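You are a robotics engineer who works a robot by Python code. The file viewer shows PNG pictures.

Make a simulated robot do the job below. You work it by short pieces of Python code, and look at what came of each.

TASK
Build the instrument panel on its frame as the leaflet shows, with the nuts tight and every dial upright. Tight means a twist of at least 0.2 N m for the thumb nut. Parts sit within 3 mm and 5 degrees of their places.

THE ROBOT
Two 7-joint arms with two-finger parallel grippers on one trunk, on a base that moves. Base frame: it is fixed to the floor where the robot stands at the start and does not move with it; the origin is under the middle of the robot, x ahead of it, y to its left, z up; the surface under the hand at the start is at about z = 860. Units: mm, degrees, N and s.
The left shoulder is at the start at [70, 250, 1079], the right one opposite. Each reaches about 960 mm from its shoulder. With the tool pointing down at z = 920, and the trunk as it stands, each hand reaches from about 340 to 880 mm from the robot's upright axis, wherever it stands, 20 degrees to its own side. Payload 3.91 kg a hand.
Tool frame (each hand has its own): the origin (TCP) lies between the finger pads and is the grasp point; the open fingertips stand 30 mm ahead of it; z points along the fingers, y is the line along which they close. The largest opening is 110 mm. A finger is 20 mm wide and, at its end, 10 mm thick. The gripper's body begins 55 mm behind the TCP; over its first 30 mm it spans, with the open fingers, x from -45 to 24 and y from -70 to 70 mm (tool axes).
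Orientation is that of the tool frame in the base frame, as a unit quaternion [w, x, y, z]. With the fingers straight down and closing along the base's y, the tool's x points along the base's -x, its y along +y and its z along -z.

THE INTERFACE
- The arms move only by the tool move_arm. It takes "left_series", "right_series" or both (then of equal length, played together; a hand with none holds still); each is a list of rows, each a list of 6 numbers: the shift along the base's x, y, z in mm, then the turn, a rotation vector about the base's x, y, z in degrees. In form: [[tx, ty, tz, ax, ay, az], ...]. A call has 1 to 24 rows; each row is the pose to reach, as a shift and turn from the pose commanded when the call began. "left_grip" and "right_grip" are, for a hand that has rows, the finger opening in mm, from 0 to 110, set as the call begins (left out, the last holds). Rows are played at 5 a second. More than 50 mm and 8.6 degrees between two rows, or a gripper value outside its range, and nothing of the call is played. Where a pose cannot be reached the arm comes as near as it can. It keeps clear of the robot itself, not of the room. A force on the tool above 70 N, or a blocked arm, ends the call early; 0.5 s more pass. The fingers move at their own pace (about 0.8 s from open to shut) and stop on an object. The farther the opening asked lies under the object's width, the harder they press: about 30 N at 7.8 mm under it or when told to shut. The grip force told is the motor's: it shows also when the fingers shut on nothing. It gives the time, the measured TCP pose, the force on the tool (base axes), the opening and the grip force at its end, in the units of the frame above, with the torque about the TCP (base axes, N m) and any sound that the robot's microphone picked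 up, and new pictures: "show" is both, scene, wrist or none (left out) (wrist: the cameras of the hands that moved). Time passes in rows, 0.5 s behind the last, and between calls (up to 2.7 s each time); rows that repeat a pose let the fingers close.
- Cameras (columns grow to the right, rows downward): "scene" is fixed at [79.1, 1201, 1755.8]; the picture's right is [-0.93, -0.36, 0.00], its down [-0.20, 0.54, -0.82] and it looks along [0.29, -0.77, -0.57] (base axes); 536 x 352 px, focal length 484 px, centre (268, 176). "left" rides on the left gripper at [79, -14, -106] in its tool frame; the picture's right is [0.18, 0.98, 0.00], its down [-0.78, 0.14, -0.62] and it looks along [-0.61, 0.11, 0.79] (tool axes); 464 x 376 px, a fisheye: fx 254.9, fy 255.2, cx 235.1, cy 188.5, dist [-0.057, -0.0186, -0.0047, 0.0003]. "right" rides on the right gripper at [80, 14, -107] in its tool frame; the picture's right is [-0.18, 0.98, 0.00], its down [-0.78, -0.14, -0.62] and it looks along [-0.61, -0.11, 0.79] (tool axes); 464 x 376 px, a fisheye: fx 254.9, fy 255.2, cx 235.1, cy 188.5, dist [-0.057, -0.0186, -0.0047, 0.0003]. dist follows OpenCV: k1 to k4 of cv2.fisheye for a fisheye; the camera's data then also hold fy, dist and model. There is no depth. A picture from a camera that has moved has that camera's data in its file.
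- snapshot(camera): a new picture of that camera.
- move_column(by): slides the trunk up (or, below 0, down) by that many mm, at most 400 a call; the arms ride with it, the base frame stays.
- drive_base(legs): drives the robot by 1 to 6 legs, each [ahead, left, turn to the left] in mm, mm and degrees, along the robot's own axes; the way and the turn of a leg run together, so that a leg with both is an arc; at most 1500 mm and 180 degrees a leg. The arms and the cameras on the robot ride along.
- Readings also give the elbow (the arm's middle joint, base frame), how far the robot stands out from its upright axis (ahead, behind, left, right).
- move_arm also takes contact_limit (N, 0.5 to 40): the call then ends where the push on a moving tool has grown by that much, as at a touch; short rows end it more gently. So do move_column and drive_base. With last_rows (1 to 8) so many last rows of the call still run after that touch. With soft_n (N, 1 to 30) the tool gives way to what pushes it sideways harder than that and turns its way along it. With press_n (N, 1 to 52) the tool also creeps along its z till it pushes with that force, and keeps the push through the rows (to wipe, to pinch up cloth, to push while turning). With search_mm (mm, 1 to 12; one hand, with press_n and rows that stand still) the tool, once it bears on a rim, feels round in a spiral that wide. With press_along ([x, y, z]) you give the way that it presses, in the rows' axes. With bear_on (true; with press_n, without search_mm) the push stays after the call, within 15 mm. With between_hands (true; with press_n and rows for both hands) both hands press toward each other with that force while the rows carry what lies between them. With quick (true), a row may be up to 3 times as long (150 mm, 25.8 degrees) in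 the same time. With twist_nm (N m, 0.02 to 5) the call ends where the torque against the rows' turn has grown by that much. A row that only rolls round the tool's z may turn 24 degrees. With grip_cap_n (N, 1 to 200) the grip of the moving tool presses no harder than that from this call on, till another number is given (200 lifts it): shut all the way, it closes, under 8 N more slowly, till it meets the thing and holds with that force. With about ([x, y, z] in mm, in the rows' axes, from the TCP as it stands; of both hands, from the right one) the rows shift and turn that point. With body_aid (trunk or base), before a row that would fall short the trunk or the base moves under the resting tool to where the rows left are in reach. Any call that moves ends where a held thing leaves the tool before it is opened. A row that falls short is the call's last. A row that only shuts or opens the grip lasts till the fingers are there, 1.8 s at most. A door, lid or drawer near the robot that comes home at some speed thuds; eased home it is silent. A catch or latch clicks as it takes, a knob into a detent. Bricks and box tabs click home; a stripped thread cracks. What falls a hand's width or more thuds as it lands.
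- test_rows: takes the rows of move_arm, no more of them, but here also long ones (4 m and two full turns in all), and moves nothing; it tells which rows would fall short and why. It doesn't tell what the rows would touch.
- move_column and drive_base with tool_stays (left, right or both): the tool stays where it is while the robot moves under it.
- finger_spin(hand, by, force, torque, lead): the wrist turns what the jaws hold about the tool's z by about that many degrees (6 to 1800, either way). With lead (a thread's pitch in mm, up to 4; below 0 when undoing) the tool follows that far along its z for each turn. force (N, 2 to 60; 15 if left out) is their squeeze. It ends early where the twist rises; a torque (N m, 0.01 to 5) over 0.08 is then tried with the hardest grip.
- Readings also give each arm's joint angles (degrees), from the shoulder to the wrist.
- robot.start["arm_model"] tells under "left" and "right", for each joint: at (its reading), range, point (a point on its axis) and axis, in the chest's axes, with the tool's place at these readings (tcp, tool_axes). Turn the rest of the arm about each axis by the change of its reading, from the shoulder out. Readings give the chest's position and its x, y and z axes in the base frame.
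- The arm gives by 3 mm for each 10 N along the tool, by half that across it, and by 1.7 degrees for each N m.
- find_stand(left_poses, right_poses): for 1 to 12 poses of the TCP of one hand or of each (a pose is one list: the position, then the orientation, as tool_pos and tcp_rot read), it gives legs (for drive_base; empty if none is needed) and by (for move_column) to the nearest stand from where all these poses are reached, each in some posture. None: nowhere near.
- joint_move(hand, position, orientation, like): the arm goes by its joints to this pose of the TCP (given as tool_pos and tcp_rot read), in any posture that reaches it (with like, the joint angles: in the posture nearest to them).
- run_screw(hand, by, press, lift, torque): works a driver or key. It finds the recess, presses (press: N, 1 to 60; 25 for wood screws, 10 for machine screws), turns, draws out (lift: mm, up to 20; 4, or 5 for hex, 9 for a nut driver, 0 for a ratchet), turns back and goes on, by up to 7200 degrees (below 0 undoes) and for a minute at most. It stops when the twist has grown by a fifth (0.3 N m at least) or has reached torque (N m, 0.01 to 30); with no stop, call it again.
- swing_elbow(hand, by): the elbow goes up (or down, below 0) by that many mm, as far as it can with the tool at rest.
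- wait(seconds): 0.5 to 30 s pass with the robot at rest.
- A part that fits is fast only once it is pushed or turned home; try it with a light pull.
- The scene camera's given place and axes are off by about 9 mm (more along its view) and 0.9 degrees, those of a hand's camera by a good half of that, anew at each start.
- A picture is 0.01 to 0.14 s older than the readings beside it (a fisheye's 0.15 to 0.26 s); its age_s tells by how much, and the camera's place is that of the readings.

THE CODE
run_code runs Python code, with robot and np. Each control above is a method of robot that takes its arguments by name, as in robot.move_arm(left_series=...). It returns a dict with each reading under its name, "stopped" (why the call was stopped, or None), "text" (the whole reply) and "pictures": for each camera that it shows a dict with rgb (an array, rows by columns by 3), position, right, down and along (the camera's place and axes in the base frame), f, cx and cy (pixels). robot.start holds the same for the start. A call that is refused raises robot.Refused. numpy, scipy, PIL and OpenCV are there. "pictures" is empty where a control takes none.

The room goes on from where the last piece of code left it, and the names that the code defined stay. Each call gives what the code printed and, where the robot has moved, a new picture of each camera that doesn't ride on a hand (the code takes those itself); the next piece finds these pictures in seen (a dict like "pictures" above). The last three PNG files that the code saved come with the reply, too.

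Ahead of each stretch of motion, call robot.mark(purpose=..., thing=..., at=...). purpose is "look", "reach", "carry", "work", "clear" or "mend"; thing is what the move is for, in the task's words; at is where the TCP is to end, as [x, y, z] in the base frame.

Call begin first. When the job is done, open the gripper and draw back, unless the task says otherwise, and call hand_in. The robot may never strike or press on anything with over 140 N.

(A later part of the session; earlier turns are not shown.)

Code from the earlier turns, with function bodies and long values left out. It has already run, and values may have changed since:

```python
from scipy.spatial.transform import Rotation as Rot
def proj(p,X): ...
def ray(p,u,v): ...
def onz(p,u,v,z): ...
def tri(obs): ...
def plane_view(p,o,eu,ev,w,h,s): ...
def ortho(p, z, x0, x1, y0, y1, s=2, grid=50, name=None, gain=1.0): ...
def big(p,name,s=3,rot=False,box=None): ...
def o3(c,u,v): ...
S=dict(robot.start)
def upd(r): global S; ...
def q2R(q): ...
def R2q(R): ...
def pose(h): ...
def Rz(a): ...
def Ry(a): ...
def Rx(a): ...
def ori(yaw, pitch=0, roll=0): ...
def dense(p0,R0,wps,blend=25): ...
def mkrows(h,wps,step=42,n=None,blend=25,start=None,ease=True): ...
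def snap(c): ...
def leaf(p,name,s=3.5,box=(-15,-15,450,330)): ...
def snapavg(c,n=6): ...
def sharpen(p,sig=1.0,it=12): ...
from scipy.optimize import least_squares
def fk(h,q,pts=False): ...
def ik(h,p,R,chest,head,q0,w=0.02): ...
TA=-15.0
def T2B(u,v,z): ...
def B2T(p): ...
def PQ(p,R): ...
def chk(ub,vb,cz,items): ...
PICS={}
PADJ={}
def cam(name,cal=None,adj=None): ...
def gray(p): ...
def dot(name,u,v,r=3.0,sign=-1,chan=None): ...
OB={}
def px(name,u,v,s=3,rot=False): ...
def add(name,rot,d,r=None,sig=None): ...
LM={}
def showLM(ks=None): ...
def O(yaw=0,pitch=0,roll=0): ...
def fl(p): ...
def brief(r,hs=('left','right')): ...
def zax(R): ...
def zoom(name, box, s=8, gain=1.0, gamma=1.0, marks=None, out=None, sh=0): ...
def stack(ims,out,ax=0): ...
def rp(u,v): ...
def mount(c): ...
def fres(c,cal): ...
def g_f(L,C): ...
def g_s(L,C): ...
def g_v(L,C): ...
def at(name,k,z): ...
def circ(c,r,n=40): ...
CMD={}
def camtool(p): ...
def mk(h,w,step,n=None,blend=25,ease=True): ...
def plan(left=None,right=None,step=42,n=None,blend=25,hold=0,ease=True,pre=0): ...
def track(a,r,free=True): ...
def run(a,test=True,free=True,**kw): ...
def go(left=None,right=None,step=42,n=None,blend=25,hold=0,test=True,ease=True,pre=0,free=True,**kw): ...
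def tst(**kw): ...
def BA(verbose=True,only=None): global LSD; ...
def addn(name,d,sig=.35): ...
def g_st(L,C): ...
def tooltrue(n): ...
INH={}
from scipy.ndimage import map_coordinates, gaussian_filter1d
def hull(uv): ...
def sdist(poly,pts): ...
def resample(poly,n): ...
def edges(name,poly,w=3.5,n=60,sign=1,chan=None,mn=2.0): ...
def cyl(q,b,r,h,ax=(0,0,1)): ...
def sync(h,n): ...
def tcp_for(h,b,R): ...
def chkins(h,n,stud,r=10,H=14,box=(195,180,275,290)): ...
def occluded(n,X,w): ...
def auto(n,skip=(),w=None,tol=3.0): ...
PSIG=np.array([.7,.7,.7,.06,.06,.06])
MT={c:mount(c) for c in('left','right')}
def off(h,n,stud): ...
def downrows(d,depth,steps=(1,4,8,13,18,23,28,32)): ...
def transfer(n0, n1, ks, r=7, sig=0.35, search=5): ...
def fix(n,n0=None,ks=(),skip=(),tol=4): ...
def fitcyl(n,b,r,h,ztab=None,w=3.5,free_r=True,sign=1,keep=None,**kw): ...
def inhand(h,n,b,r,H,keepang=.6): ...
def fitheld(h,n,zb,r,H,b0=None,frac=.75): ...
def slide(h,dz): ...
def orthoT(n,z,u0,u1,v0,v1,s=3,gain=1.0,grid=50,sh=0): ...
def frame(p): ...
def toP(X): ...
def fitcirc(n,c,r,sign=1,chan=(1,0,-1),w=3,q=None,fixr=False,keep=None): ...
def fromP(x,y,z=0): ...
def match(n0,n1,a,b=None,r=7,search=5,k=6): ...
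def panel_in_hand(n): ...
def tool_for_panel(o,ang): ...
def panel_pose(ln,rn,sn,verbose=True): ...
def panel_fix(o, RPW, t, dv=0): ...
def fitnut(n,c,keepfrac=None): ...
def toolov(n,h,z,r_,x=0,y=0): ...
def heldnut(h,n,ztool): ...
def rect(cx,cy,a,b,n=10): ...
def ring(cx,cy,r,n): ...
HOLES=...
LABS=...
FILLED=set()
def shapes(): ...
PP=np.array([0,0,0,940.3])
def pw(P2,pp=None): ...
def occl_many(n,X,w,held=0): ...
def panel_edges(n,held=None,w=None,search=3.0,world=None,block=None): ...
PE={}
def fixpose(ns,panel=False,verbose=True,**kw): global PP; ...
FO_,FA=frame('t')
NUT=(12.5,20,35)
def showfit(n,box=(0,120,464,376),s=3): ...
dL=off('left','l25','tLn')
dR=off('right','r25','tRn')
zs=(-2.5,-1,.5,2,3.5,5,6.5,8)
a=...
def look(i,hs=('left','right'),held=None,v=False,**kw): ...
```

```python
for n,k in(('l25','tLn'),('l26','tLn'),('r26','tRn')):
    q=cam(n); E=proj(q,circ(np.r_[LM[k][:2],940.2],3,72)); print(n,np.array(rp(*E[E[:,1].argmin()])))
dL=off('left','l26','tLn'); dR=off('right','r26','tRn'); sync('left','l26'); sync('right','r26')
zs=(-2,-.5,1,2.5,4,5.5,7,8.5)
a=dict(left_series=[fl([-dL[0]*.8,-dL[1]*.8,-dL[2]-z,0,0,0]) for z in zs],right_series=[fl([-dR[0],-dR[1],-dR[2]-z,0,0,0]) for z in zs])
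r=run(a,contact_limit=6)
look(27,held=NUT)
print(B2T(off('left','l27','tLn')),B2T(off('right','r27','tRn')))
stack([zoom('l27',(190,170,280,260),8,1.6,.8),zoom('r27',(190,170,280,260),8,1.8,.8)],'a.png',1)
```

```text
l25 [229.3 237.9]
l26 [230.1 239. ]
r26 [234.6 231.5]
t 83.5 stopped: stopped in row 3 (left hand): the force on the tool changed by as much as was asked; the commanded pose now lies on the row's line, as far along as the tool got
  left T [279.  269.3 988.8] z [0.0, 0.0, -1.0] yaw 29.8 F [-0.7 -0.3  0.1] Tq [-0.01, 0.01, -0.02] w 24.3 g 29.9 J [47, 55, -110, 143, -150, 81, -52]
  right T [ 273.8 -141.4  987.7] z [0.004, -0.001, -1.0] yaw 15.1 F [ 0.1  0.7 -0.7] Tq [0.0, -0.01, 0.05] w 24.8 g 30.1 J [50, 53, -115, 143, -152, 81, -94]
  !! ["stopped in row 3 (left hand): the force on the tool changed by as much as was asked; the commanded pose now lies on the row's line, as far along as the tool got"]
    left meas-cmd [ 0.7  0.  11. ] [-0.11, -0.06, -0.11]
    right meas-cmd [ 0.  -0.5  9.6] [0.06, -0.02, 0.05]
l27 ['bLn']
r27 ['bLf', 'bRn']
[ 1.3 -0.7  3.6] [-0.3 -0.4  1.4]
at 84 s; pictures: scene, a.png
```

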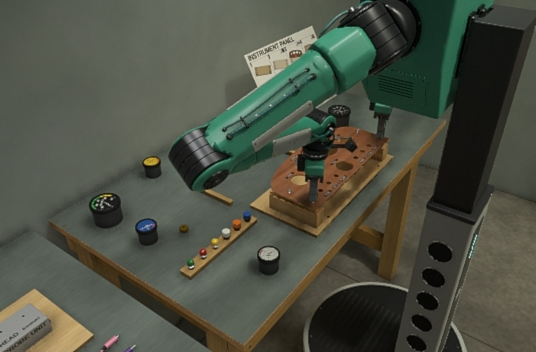

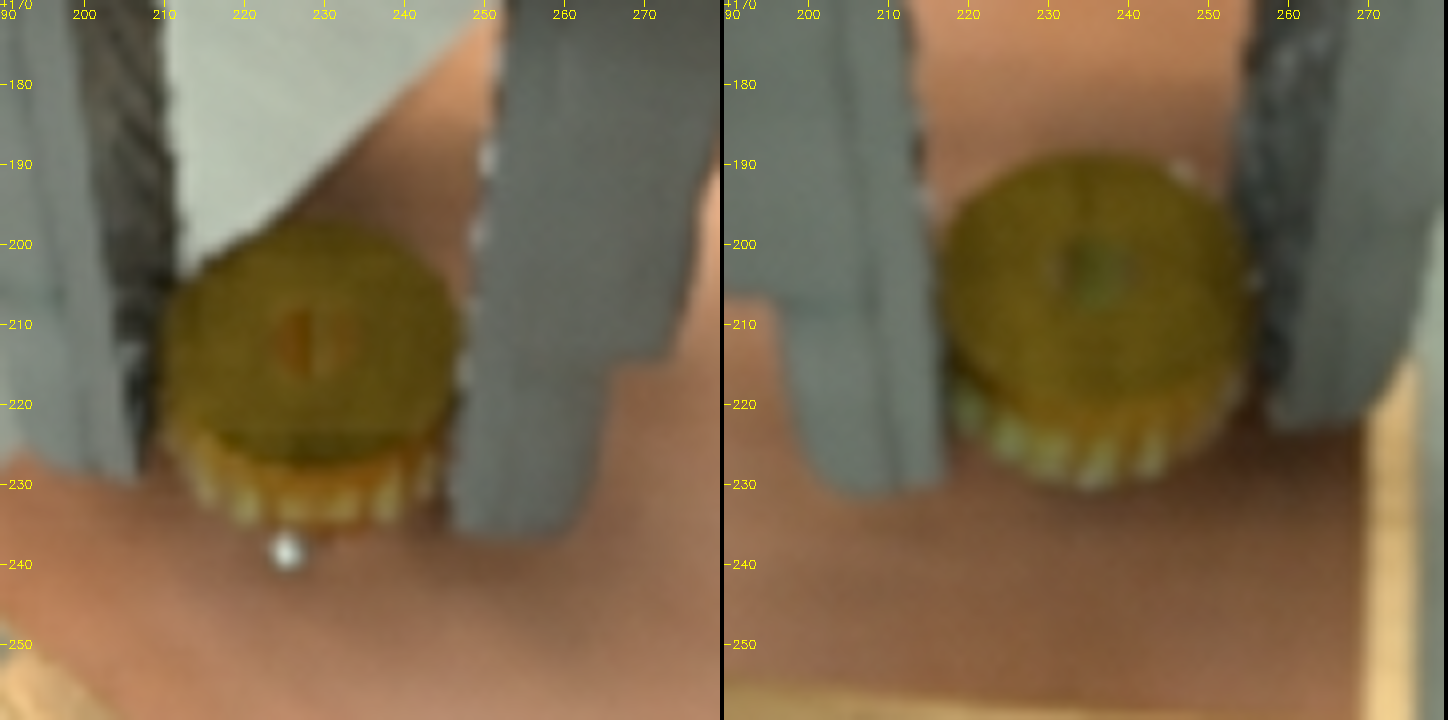

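```python
def sizefit(n,z=None,world=None,chan=(1,0,-1),sign=-1):
    h=PICS[n]['cam']
    if world is None: m=cam(MT[h]); c=np.array([0,0,z],float)
    else: m=cam(n); c=np.array(world,float)
    r_=12.3
    for w in(3,2):
        E=edges(n,hull(proj(m,circ(c,r_,90))),w=w,n=160,sign=sign,chan=chan,mn=1.5)
        cc=proj(m,c); 
        if n not in('r3','r18','r20','r21'): E=E[E[:,1]>cc[1]-4]
        X=np.array([onz(m,*e,c[2]) for e in E])
        s=least_squares(lambda x: np.hypot(*(X[:,:2]-x[:2]).T)-x[2],np.r_[c[:2],r_],loss='cauchy',f_scale=.2); c[:2]=s.x[:2]; r_=s.x[2]
    print(n,np.round(c if world is None else B2T(c),2).tolist(),'r %.2f'%r_,len(E),'e %.2f'%np.median(np.abs(s.fun)))
for n in('l23','r23'): sizefit(n,20.5)
for n in('r3','r18','r20','r21','r6','r22'): sizefit(n,world=np.r_[LM['n4t'][:2],873.8])
sizefit('l22',world=np.r_[LM['n3'][:2],873.8])
print({n:np.round(PADJ[n][:3],1).tolist() for n in PADJ if n[0]=='l'})
big(PICS['l24'],'b.png',3,rot=True)
```

```text
l23 [0.65, -1.0, 20.5] r 12.15 89 e 0.04
r23 [-0.35, 0.79, 20.5] r 12.40 89 e 0.08
r3 [275.16, -292.42, 873.8] r 12.83 160 e 0.11
r18 [275.22, -292.01, 873.8] r 12.38 160 e 0.02
r20 [275.2, -291.94, 873.8] r 12.40 160 e 0.08
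r21 [275.46, -292.04, 873.8] r 12.44 160 e 0.08
r6 [275.32, -291.15, 873.8] r 12.04 89 e 0.14
r22 [274.94, -291.92, 873.8] r 12.25 93 e 0.06
l22 [275.51, 577.05, 873.8] r 12.17 93 e 0.08
{'l0': [-0.3, 0.1, 0.2], 'l2': [0.7, -0.4, -0.4], 'l3': [-1.2, -0.2, -0.3], 'l6': [-0.2, 0.0, 0.5], 'l7': [1.6, -0.1, -0.5], 'l8': [-0.4, 0.2, -0.5], 'l9': [0.6, -0.1, -0.1], 'l10': [0.1, 0.8, -0.5], 'l11': [0.2, -1.7, 0.4], 'l13': [-0.3, 0.3, 0.5], 'l14': [0.1, -0.3, 0.6], 'l15': [-1.1, 0.5, 0.1], 'l16': [0.4, -1.3, 0.5], 'l18': [-0.5, -0.0, 0.3], 'l20': [-0.0, 1.1, 0.6], 'l22': [-0.6, -0.5, -0.2], 'l25': [-2.2, -0.6, 1.1], 'l26': [0.2, 0.2, 1.5], 'l27': [-1.2, 1.1, 2.1]}
at 84 s; pictures: b.png
```

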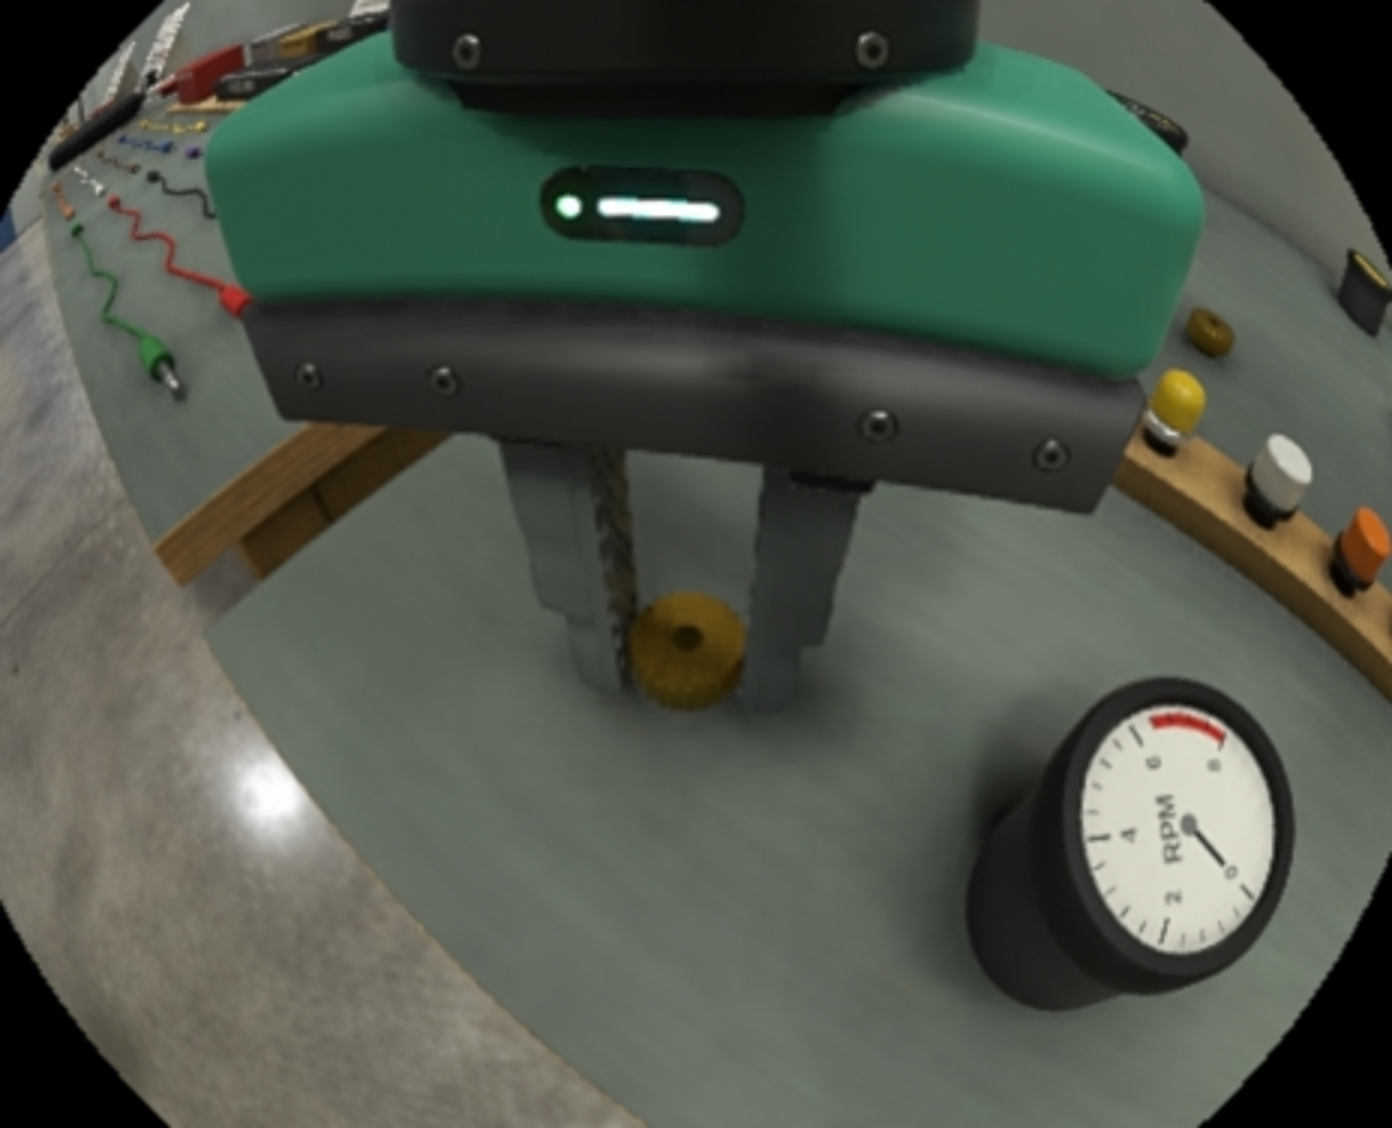

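```python
slide('left',3.1); print(INH['left'])
dL=off('left','l27','tLn'); dR=off('right','r27','tRn'); sync('left','l27'); sync('right','r27'); print(B2T(dL),B2T(dR))
zs=(-1.5,-1,.5,2,3.5,5,6.5,8)
a=dict(left_series=[fl([-dL[0],-dL[1],-dL[2]-z,0,0,0]) for z in zs],right_series=[fl([-dR[0],-dR[1],-dR[2]-z,0,0,0]) for z in zs])
r=run(a,contact_limit=6)
look(28,held=NUT)
print(B2T(off('left','l28','tLn')),B2T(off('right','r28','tRn')))
stack([zoom('l28',(190,170,280,260),8,1.6,.8),zoom('r28',(190,170,280,260),8,1.8,.8)],'a.png',1)
```

```text
(array([-1.4,  0.3, 37.5]), array([ 0.,  0., -1.]))
[2.7 0.5 0.5] [-0.3 -0.4  1.4]
t 85.1 stopped: stopped in row 5 (left hand): the force on the tool changed by as much as was asked; the commanded pose now lies on the row's line, as far along as the tool got
  left T [277.6 267.2 989.8] z [-0.003, 0.001, -1.0] yaw 29.9 F [ 0.6  0.2 -0.1] Tq [-0.01, 0.02, 0.03] w 24.3 g 29.6 J [46, 55, -110, 143, -151, 81, -52]
  right T [ 274.1 -139.6  985.2] z [0.003, -0.003, -1.0] yaw 15.1 F [-2.1 -1.4 -1.6] Tq [-0.04, 0.04, 0.0] w 24.8 g 29.8 J [49, 53, -115, 143, -152, 81, -93]
  !! ["stopped in row 5 (left hand): the force on the tool changed by as much as was asked; the commanded pose now lies on the row's line, as far along as the tool got"]
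    left meas-cmd [ 0.8 -0.7  8.4] [0.06, 0.16, 0.03]
    right meas-cmd [0.3 1.3 6.6] [-0.1, 0.13, 0.07]
l28 ['bLf', 'bLn']
r28 ['bLf', 'bRn']
[-1.  -0.3  0.8] [-0.6  0.4 -0.7]
at 85 s; pictures: scene, a.png
```

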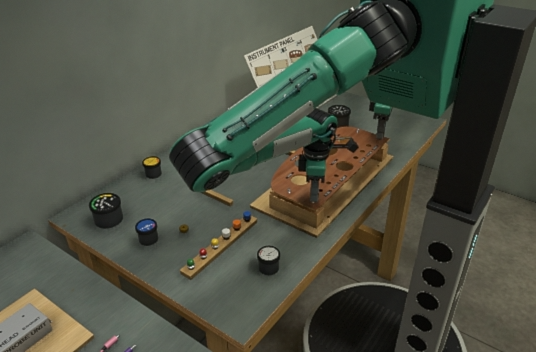

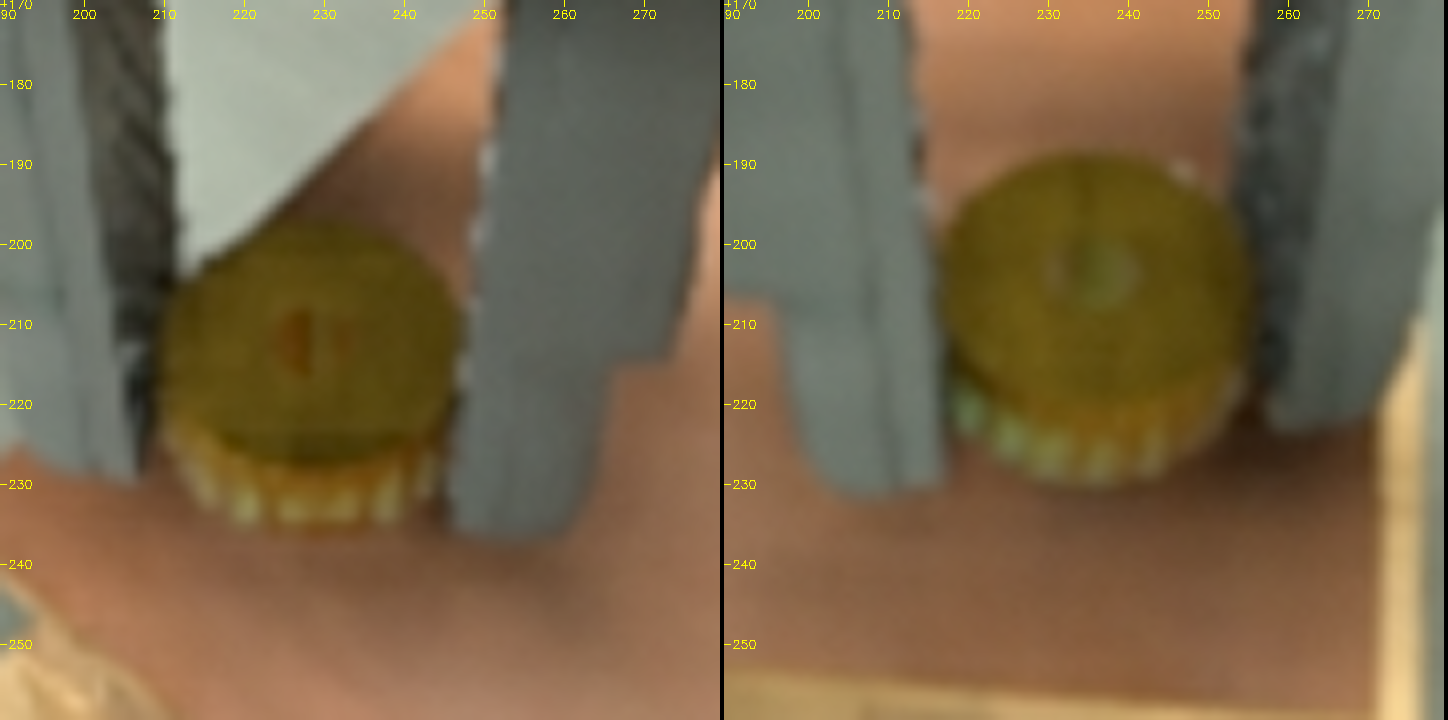

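```python
sync('right','r28')
robot.mark(purpose='work',thing='thumb nuts',at=fl(CMD['right'][0]-[0,0,11]))
rows=[[0.]*6]*2+[[0,0,0,0,0,-float(a)] for a in (10,30,52,74,96,118,140,162,184,206,225,240)]
print(robot.test_rows(right_series=rows)['text'])
r=run(dict(right_series=rows),press_n=4,twist_nm=.15,free=False)
look(29,['right'],held=NUT,v=True)
print(B2T(off('right','r29','tRn')))
big(PICS['r29'],'a.png',3,rot=True)
```

```text
every row is in reach
t 88.5 stopped: None
  right T [ 272.7 -141.1  979.1] z [-0.004, 0.001, -1.0] yaw 134.9 F [-2.5 -1.   1.7] Tq [0.0, 0.0, 0.01] w 24.6 g 30.4 J [-7, 49, -53, 142, -159, 96, 113]
    right meas-cmd [-0.5 -0.6 -6.8] [-0.17, 0.33, -0.14]
r29 []
r29 edges 63 [] adj [-2.29, 5.05, 1.47, 0.02, -0.02, 0.06, -0.47, 0.06]
median res 0.62 PP [0.66, -0.17, 0.04, 940.12]
[-3.3  3.4 -5.4]
at 88 s; pictures: scene, a.png
```

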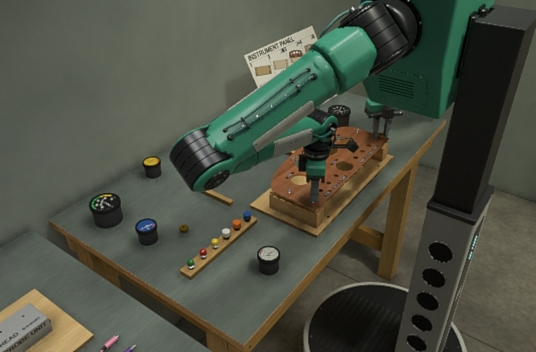

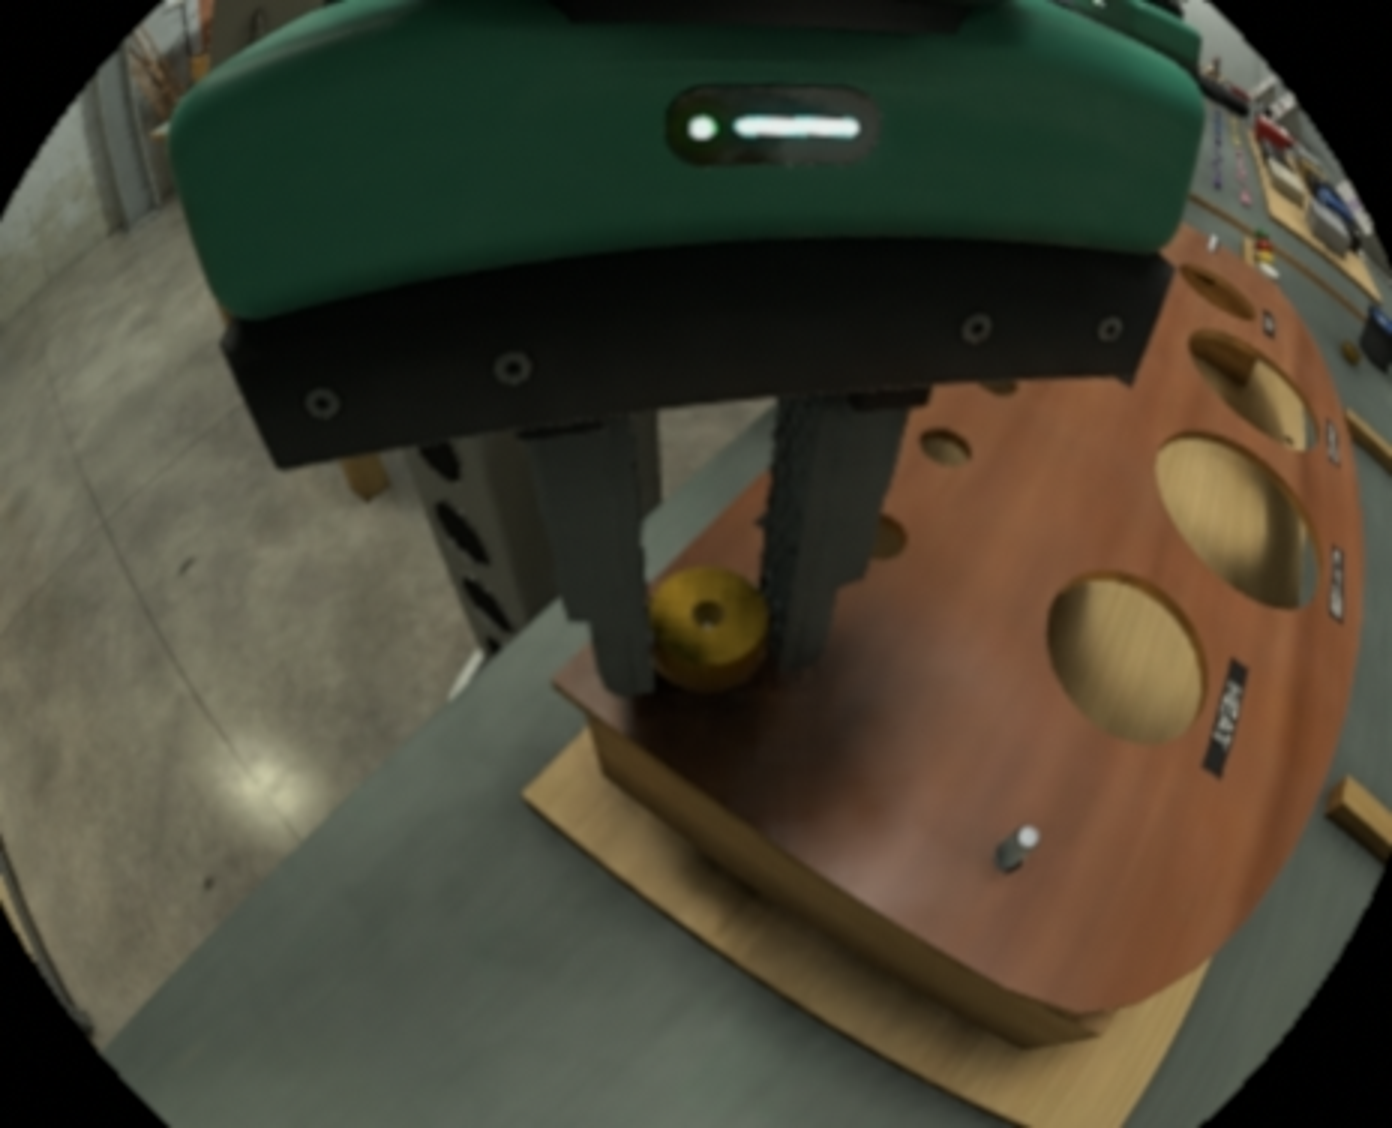

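```python
print(B2T(S['right_elbow']),B2T(S['left_elbow']))
PADJ.pop('r29')
OB[('r29','tRf')]=(*dot('r29',*px('r29',1028,837,3,True),4,sign=1),.3); add('r29',True,dict(cBR=(521,794)),sig=.5)
for k in('tRf','cBR'): print(k,proj(cam('r29'),LM[k])-OB[('r29',k)][:2])
def prefit(n):
    ks=[k for (m,k) in OB if m==n and k in LM]
    s=least_squares(lambda a: np.r_[np.ravel([(proj(cam(n,adj=a),LM[k])-OB[(n,k)][:2])/OB[(n,k)][2] for k in ks]),a/PSIG/2],np.zeros(6)); PADJ[n]=s.x
prefit('r29'); fixpose('r29',held=NUT); print(B2T(off('right','r29','tRn')),B2T(tooltrue('r29')[0]))
stack([showfit('r29',(180,60,464,376),4),zoom('r29',(205,180,270,245),10,1.8,.8,[proj(cam('r29'),circ(LM['tRn'],2,12))])],'a.png',1)
```

```text
[ 125.  -480.8 1152.9] [ 315.9  631.8 1254. ]
tRf [-3.   6.5]
cBR [-0.1 -3.8]
r29 edges 79 ['tRf', 'cBR'] adj [-2.19, 4.71, 1.66, 0.03, -0.1, 0.32, -0.49, 0.15]
median res 0.66 PP [0.66, -0.17, 0.04, 940.12]
[-3.1  3.1 -5.2] [ 271.1 -138.9  981.4]
at 88 s; pictures: a.png
```

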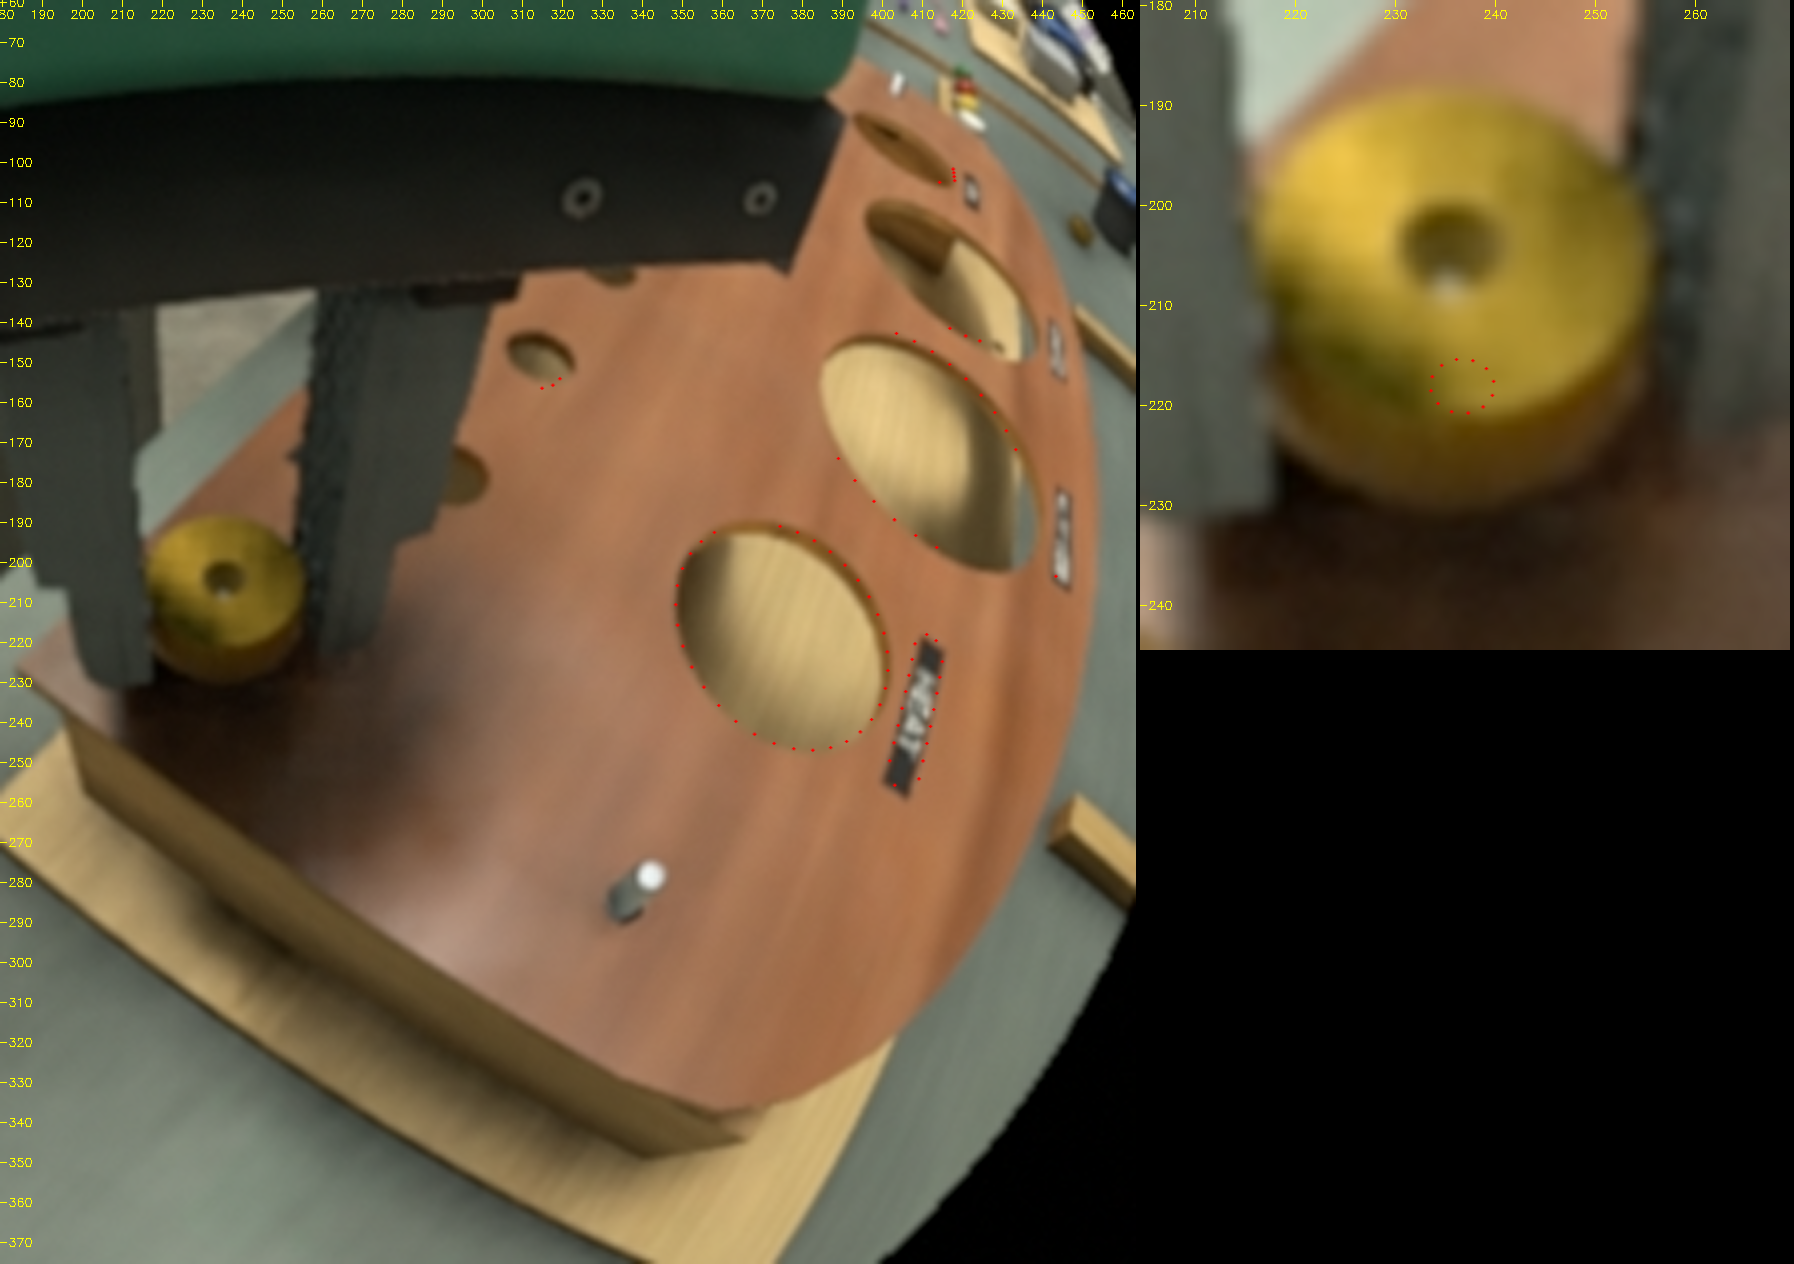

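```python
p=snapavg('right',4); q=PICS['r29']
print(p['position'],q['position'],p['right'].tolist(),q['right'].tolist(),np.abs(p['f32']-q['f32']).mean())
PICS['r29']=p; PADJ.pop('r29')
OB[('r29','tRf')]=(*dot('r29',*px('r29',1028,837,3,True),4,sign=1),.3)
add('r29',True,dict(tLf=(1216,236),n2=(1353,349)),sig=1); add('r29',True,dict(bLf=(1289,440)),2.6,.5)
PS0=PSIG.copy(); PSIG=np.array([1.5,1.5,1.5,.3,.3,2]); prefit('r29'); print(PADJ['r29']); fixpose('r29',held=NUT); PSIG=PS0
print(B2T(off('right','r29','tRn')),B2T(tooltrue('r29')[0]))
stack([showfit('r29',(180,60,464,376),3),zoom('r29',(205,180,270,245),10,1.8,.8,[proj(cam('r29'),circ(LM['tRn'],2,12))])],'a.png',1)
```

```text
[ 255.5 -285.4 1087.3] [ 255.5 -285.4 1087.3] [-0.942, -0.3355, 0.0018] [-0.942, -0.3355, 0.0018] 1.1756991
bad r29 bLf (33.666666666666686, 228.66666666666666) (np.float64(36.41679736763184), np.float64(229.32490440928518))
[-0.6 -0.2  0.4 -0.2 -0.4  3.3]
r29 edges 163 ['tRf', 'cBR', 'tLf', 'n2'] adj [-0.23, 0.15, 1.0, -0.07, -0.12, 3.15, -0.17, -0.03]
median res 0.37 PP [0.66, -0.17, 0.04, 940.12]
[ 0.1 -0.7 -5.9] [ 274.3 -142.7  980.7]
at 88 s; pictures: a.png
```

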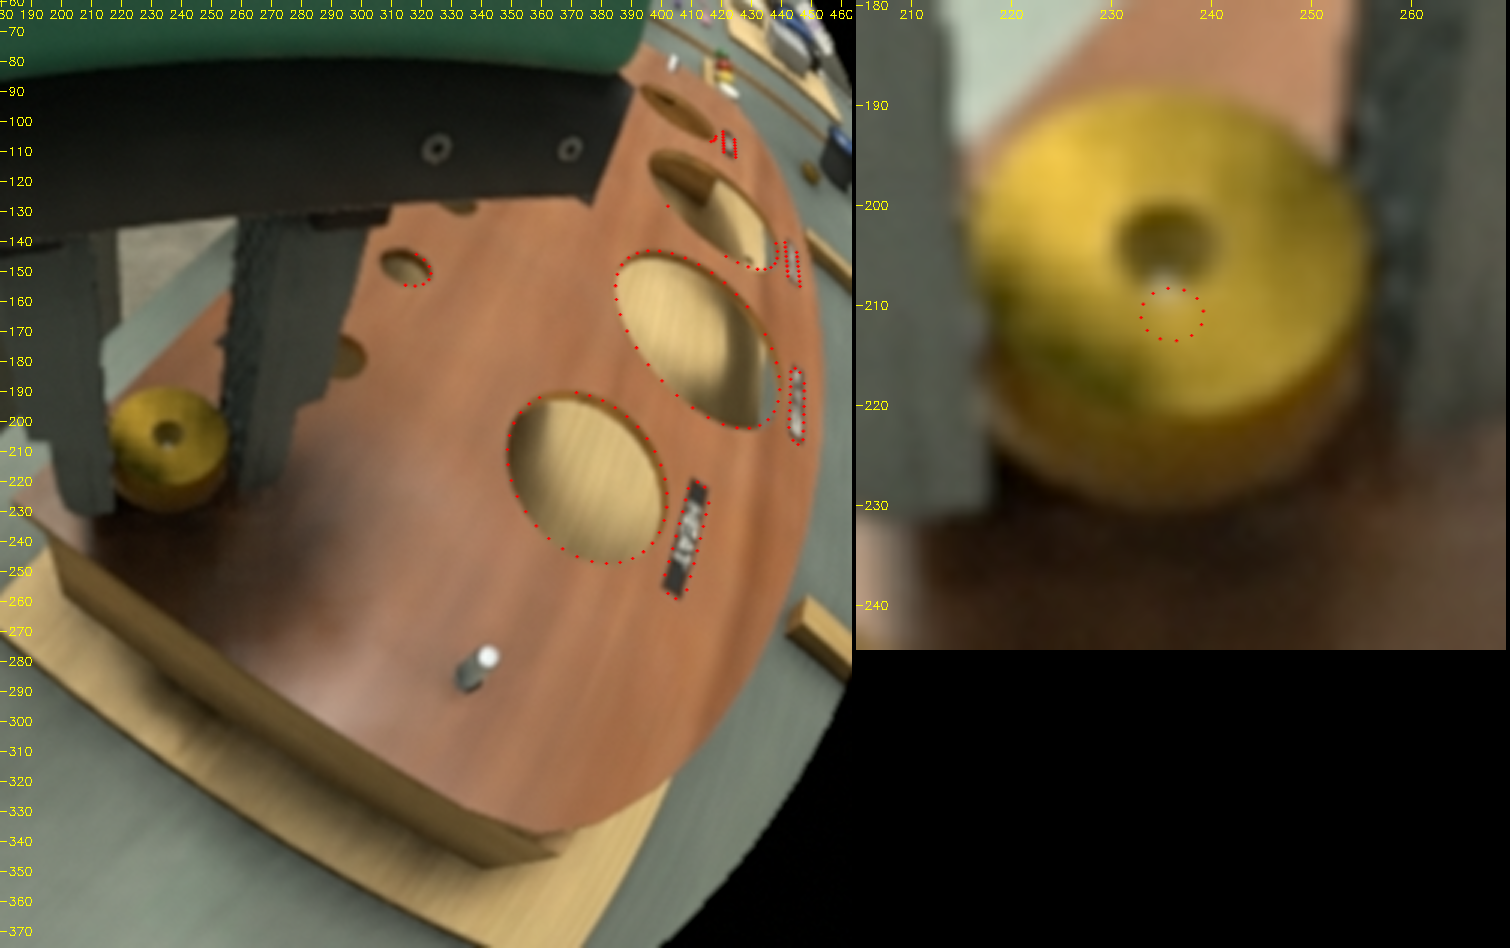

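```python
def spin(h,**kw):
    r=upd(robot.finger_spin(hand=h,**kw)); brief(r,[h]); CMD[h]=pose(h); print('elbow',B2T(S[h+'_elbow'])); return r
r=spin('right',by=360,lead=1,torque=.3)
PICS['r30']=snapavg('right',4); big(PICS['r30'],'a.png',3,rot=True)
```

```text
t 126.9 stopped: None
  right T [ 272.6 -140.6  978.9] z [-0.013, 0.013, -1.0] yaw 75.0 F [ 0.6  0.3 -0.2] Tq [0.0, 0.0, 0.0] w 39.7 g 0.0 J [-22, 39, -36, 142, -164, 100, 157]
  !! ['fingers rolled: 360.0', 'strokes: 6']
elbow [  43.6 -431.6 1122.3]
at 127 s; pictures: scene, a.png
```

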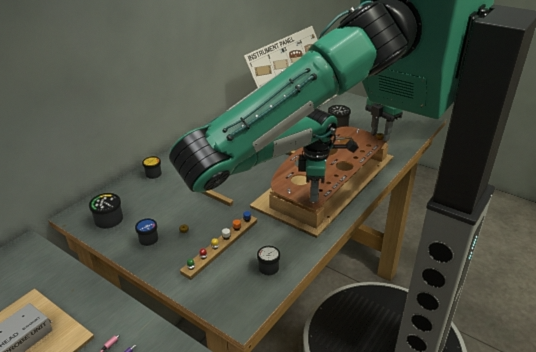

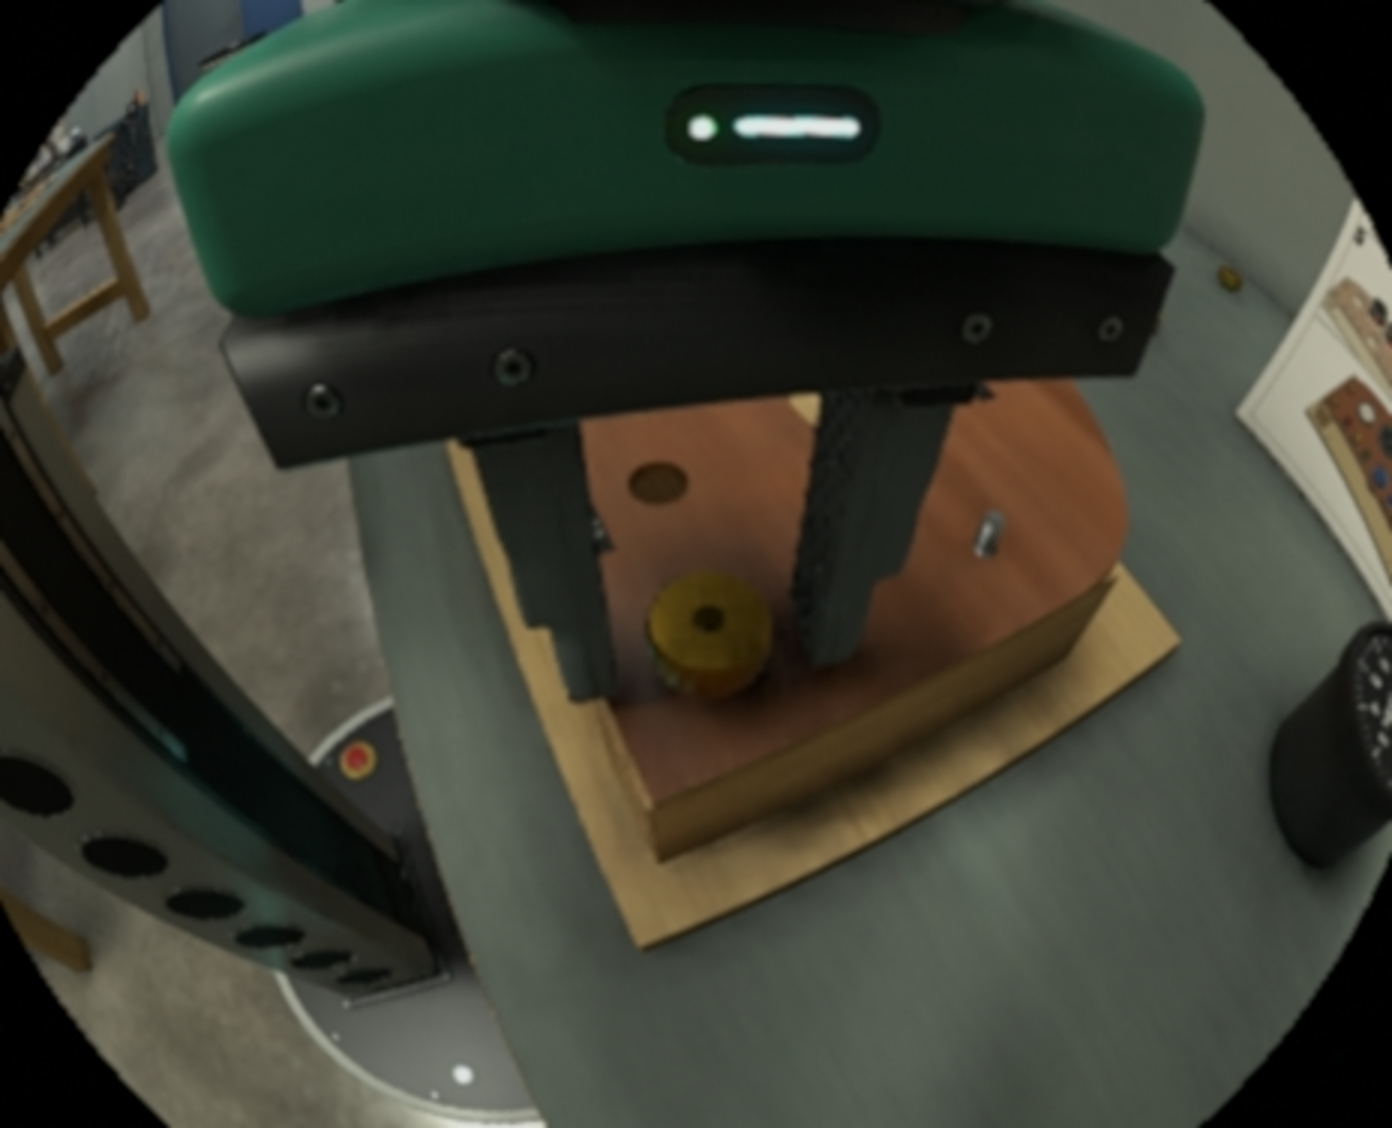

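```python
add('r30',True,dict(cBR=(644,948),cTR=(1180,642),tRf=(994,519),lfBL=(1237,413)),sig=.5)
def loosefix(n,held=None,yaw=.5,**kw):
    global PSIG
    P0=PSIG.copy(); PSIG=np.array([1.2,1.2,1.2,.15,.15,yaw]); 
    if any(m==n for m,k in OB): prefit(n)
    fixpose(n,held=held,**kw); PSIG=P0
loosefix('r30',(13,15,36))
def nutz(n,k,z0,show=True):
    q=cam(n); c=np.r_[LM[k][:2],z0]
    for w in(4,2):
        E=edges(n,hull(proj(q,circ(c,12.3,90))),w=w,n=120,sign=0,chan=(0,1,-1),mn=1.2); cc=proj(q,c); E=E[E[:,1]>cc[1]+3]
        def f(x): 
            X=np.array([onz(q,*e,x[0]) for e in E]); return np.r_[np.hypot(*(X[:,:2]-LM[k][:2]-x[1:]).T)-12.3,x[1:]*3]
        s=least_squares(f,[c[2],0,0],loss='cauchy',f_scale=.3); c[2]=s.x[0]
    print(n,'nut top z %.2f'%c[2],np.round(s.x[1:],2),len(E),'tool',B2T(tooltrue(n)[0]))
    uv=rp(*proj(q,c)); return zoom(n,(int(uv[0])-35,int(uv[1])-30,int(uv[0])+35,int(uv[1])+40),9,1.8,.8,[proj(q,circ(c,12.3)),proj(q,circ(c,3.2,16)),proj(q,circ(c-[0,0,10],12.3))])
stack([nutz('r29','tRn',960),nutz('r30','tRn',958)],'a.png',1)
```

```text
r30 edges 16 ['cBR', 'cTR', 'tRf', 'lfBL'] adj [0.29, -0.27, 0.95, -0.01, 0.22, -0.08, 0.0, 0.16]
median res 0.27 PP [0.66, -0.17, 0.04, 940.12]
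r29 nut top z 958.66 [-0.7 -0. ] 52 tool [ 274.3 -142.7  980.7]
r30 nut top z 957.69 [-0.   0.3] 52 tool [ 273.7 -141.7  980.8]
at 127 s; pictures: a.png
```

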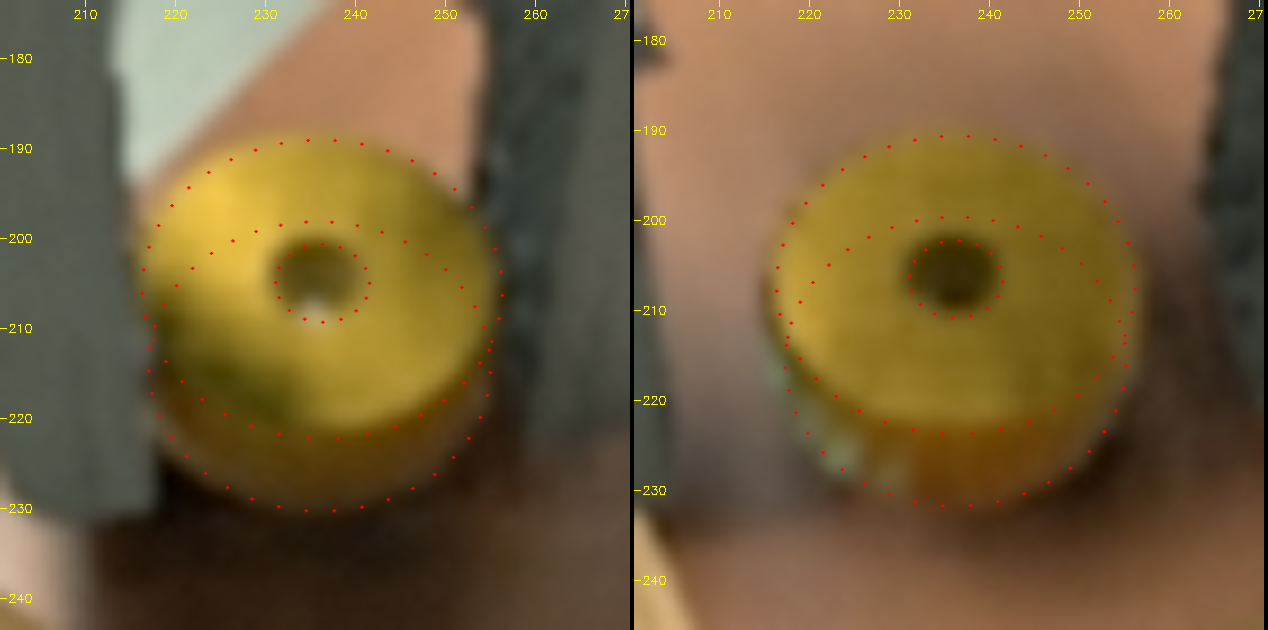

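```python
robot.mark(purpose='carry',thing='thumb nuts',at=fl(CMD['left'][0]-[0,0,6]))
r=run(dict(left_series=[[0.]*6]*2),press_n=6,search_mm=3,free=False)
look(31,['left'],held=NUT,v=True)
print(B2T(off('left','l31','tLn')),B2T(tooltrue('l31')[0]))
zoom('l31',(190,170,280,260),8,1.6,.8,out='a.png');
```

```text
t 139.2 stopped: stopped in row 2 (left hand): it sank and bears again, or is held from two sides; the commanded pose is now the measured one
  left T [278.  268.9 980.1] z [-0.023, 0.008, -1.0] yaw 30.7 F [-3.  0.  2.] Tq [0.02, 0.06, 0.01] w 24.3 g 29.6 J [46, 55, -109, 142, -149, 80, -52]
  !! ['the left tool went since the first touch: [1.0, -0.2, -0.2]', 'stopped in row 2 (left hand): it sank and bears again, or is held from two sides; the commanded pose is now the measured one']
    left meas-cmd [ 0.4  1.8 -9.7] [0.45, 1.32, 0.84]
l31 ['bLn']
l31 edges 192 ['bLn'] adj [-1.79, -0.27, 0.57, -0.03, -0.05, -0.03, -0.2, -0.16]
median res 0.30 PP [0.66, -0.17, 0.04, 940.12]
[ 0.3  1.2 -8.1] [277.9 268.9 981.2]
at 139 s; pictures: scene, a.png
```

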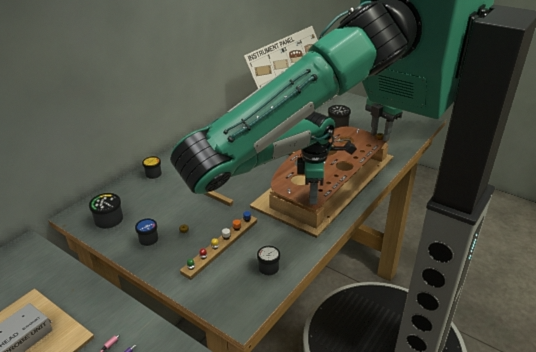

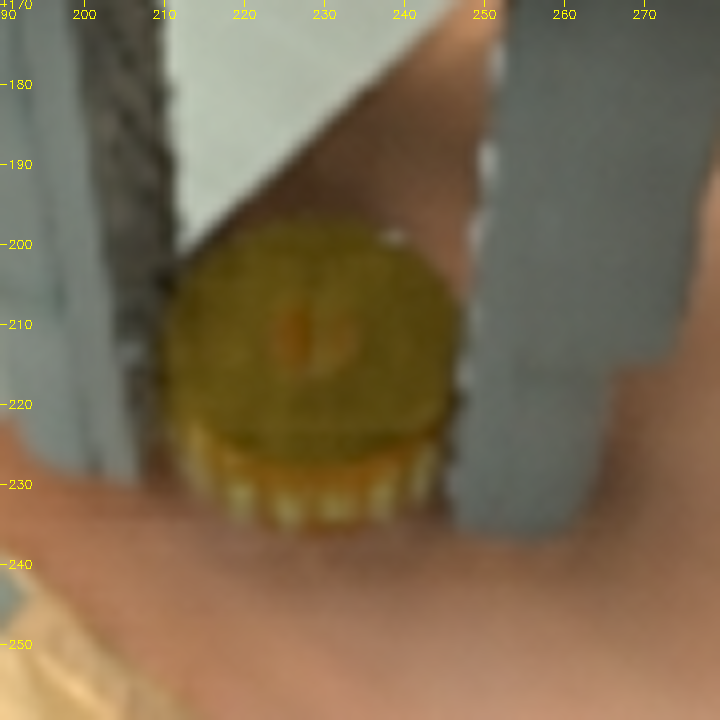

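```python
slide('left',-2.0)
def yawof(R):
    M=(Rz(-TA)*R).as_matrix(); return np.degrees(np.arctan2(-M[0,1],M[1,1]))
def rollrows(h,dyaw,xy=None,dz=0,n=None,level=True,stepdeg=22.5,pre=0):
    # roll about the vertical by dyaw; on the way level the tool and bring its axis to xy
    p,R=CMD[h]; n=n or int(np.ceil(abs(dyaw)/stepdeg))+1
    w=np.ones(n); w[0]=.55; w[-1]=.55; s=np.cumsum(w)/w.sum()
    lev=(O(yawof(R))*R.inv()).as_rotvec() if level else np.zeros(3)
    d=np.r_[np.asarray(xy)[:2]-p[:2],0] if xy is not None else np.zeros(3)
    rows=[[0.]*6]*pre
    fix=np.linalg.norm(lev)>1e-3 or np.linalg.norm(d)>0
    if fix: rows=rows+[fl(list(d)+list(np.degrees(lev)))]
    for t in s:
        a=dyaw*t; Rt=Rz(a)*Rot.from_rotvec(lev); rv=np.degrees(Rt.as_rotvec()); m=np.linalg.norm(rv)
        # unwrap so that the vector is the long way round where needed
        if m>1e-6:
            c=[rv*(m+360*k)/m for k in(-1,0,1)]; rv=min(c,key=lambda v:abs(v[2]-a))
        rows.append(fl(list(d+[0,0,dz*t])+list(rv)))
    return rows
robot.mark(purpose='work',thing='thumb nuts',at=fl(CMD['left'][0]-[0,0,5]))
CMD['left']=pose('left')
rows=rollrows('left',-90,xy=CMD['left'][0]+T2B(-1.0,.1,0)); print(np.round(rows,1))
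print(robot.test_rows(left_series=rows)['text'])
r=run(dict(left_series=rows+[rows[-1]]),press_n=4,twist_nm=.15,free=False)
look(32,['left'],held=NUT,v=True)
print(B2T(off('left','l32','tLn')),B2T(tooltrue('l32')[0]))
rr=rollrows('right',330,xy=LM['tRn']); print(np.round(rr,1)); print(robot.test_rows(right_series=rr)['text'])
stack([nutz('l31','tLn',959),nutz('l32','tLn',958)],'a.png',1)
```

```text
[[ -0.9   0.4   0.   -0.8  -1.1  -0. ]
 [ -0.9   0.4   0.   -0.9  -1.1 -12.1]
 [ -0.9   0.4   0.   -1.1  -0.9 -34. ]
 [ -0.9   0.4   0.   -1.3  -0.7 -56. ]
 [ -0.9   0.4   0.   -1.4  -0.4 -77.9]
 [ -0.9   0.4   0.   -1.5  -0.3 -90. ]]
every row is in reach
t 140.9 stopped: None
  left T [278.2 269.2 979.1] z [-0.006, -0.01, -1.0] yaw -59.2 F [-1.3 -3.2  0.5] Tq [0.01, 0.01, 0.06] w 24.3 g 30.3 J [64, 49, -130, 142, -151, 72, -130]
    left meas-cmd [ 1.2  0.2 -1. ] [-0.59, 0.37, 0.1]
l32 ['bLn']
l32 edges 6 ['bLn'] adj [2.64, -2.75, 0.28, -0.01, -0.0, 0.01, 0.24, 0.0]
median res 0.45 PP [0.66, -0.17, 0.04, 940.12]
[ 2.4 -0.9 -6.5] [280.5 268.4 980.9]
[[  1.5  -1.2   0.   -0.9  -0.5   0. ]
 [  1.5  -1.2   0.   -0.8  -0.6  12. ]
 [  1.5  -1.2   0.   -0.7  -0.8  33.9]
 [  1.5  -1.2   0.   -0.6  -0.9  55.7]
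 [  1.5  -1.2   0.   -0.4  -1.   77.6]
 [  1.5  -1.2   0.   -0.2  -1.2  99.4]
 [  1.5  -1.2   0.    0.   -1.3 121.3]
 [  1.5  -1.2   0.    0.3  -1.3 143.1]
 [  1.5  -1.2   0.    0.6  -1.4 165. ]
 [  1.5  -1.2   0.    0.9  -1.4 186.9]
 [  1.5  -1.2   0.    1.4  -1.4 208.7]
 [  1.5  -1.2   0.    1.9  -1.3 230.6]
 [  1.5  -1.2   0.    2.6  -1.1 252.4]
 [  1.5  -1.2   0.    3.5  -0.8 274.2]
 [  1.5  -1.2   0.    5.   -0.2 296.1]
 [  1.5  -1.2   0.    7.9   1.2 317.9]
 [  1.5  -1.2   0.   11.1   3.  329.8]]
every row is in reach
l31 nut top z 959.41 [-0.   0.6] 52 tool [277.9 268.9 981.2]
l32 nut top z 961.47 [ 1.3 -0. ] 51 tool [280.5 268.4 980.9]
at 141 s; pictures: scene, a.png
```

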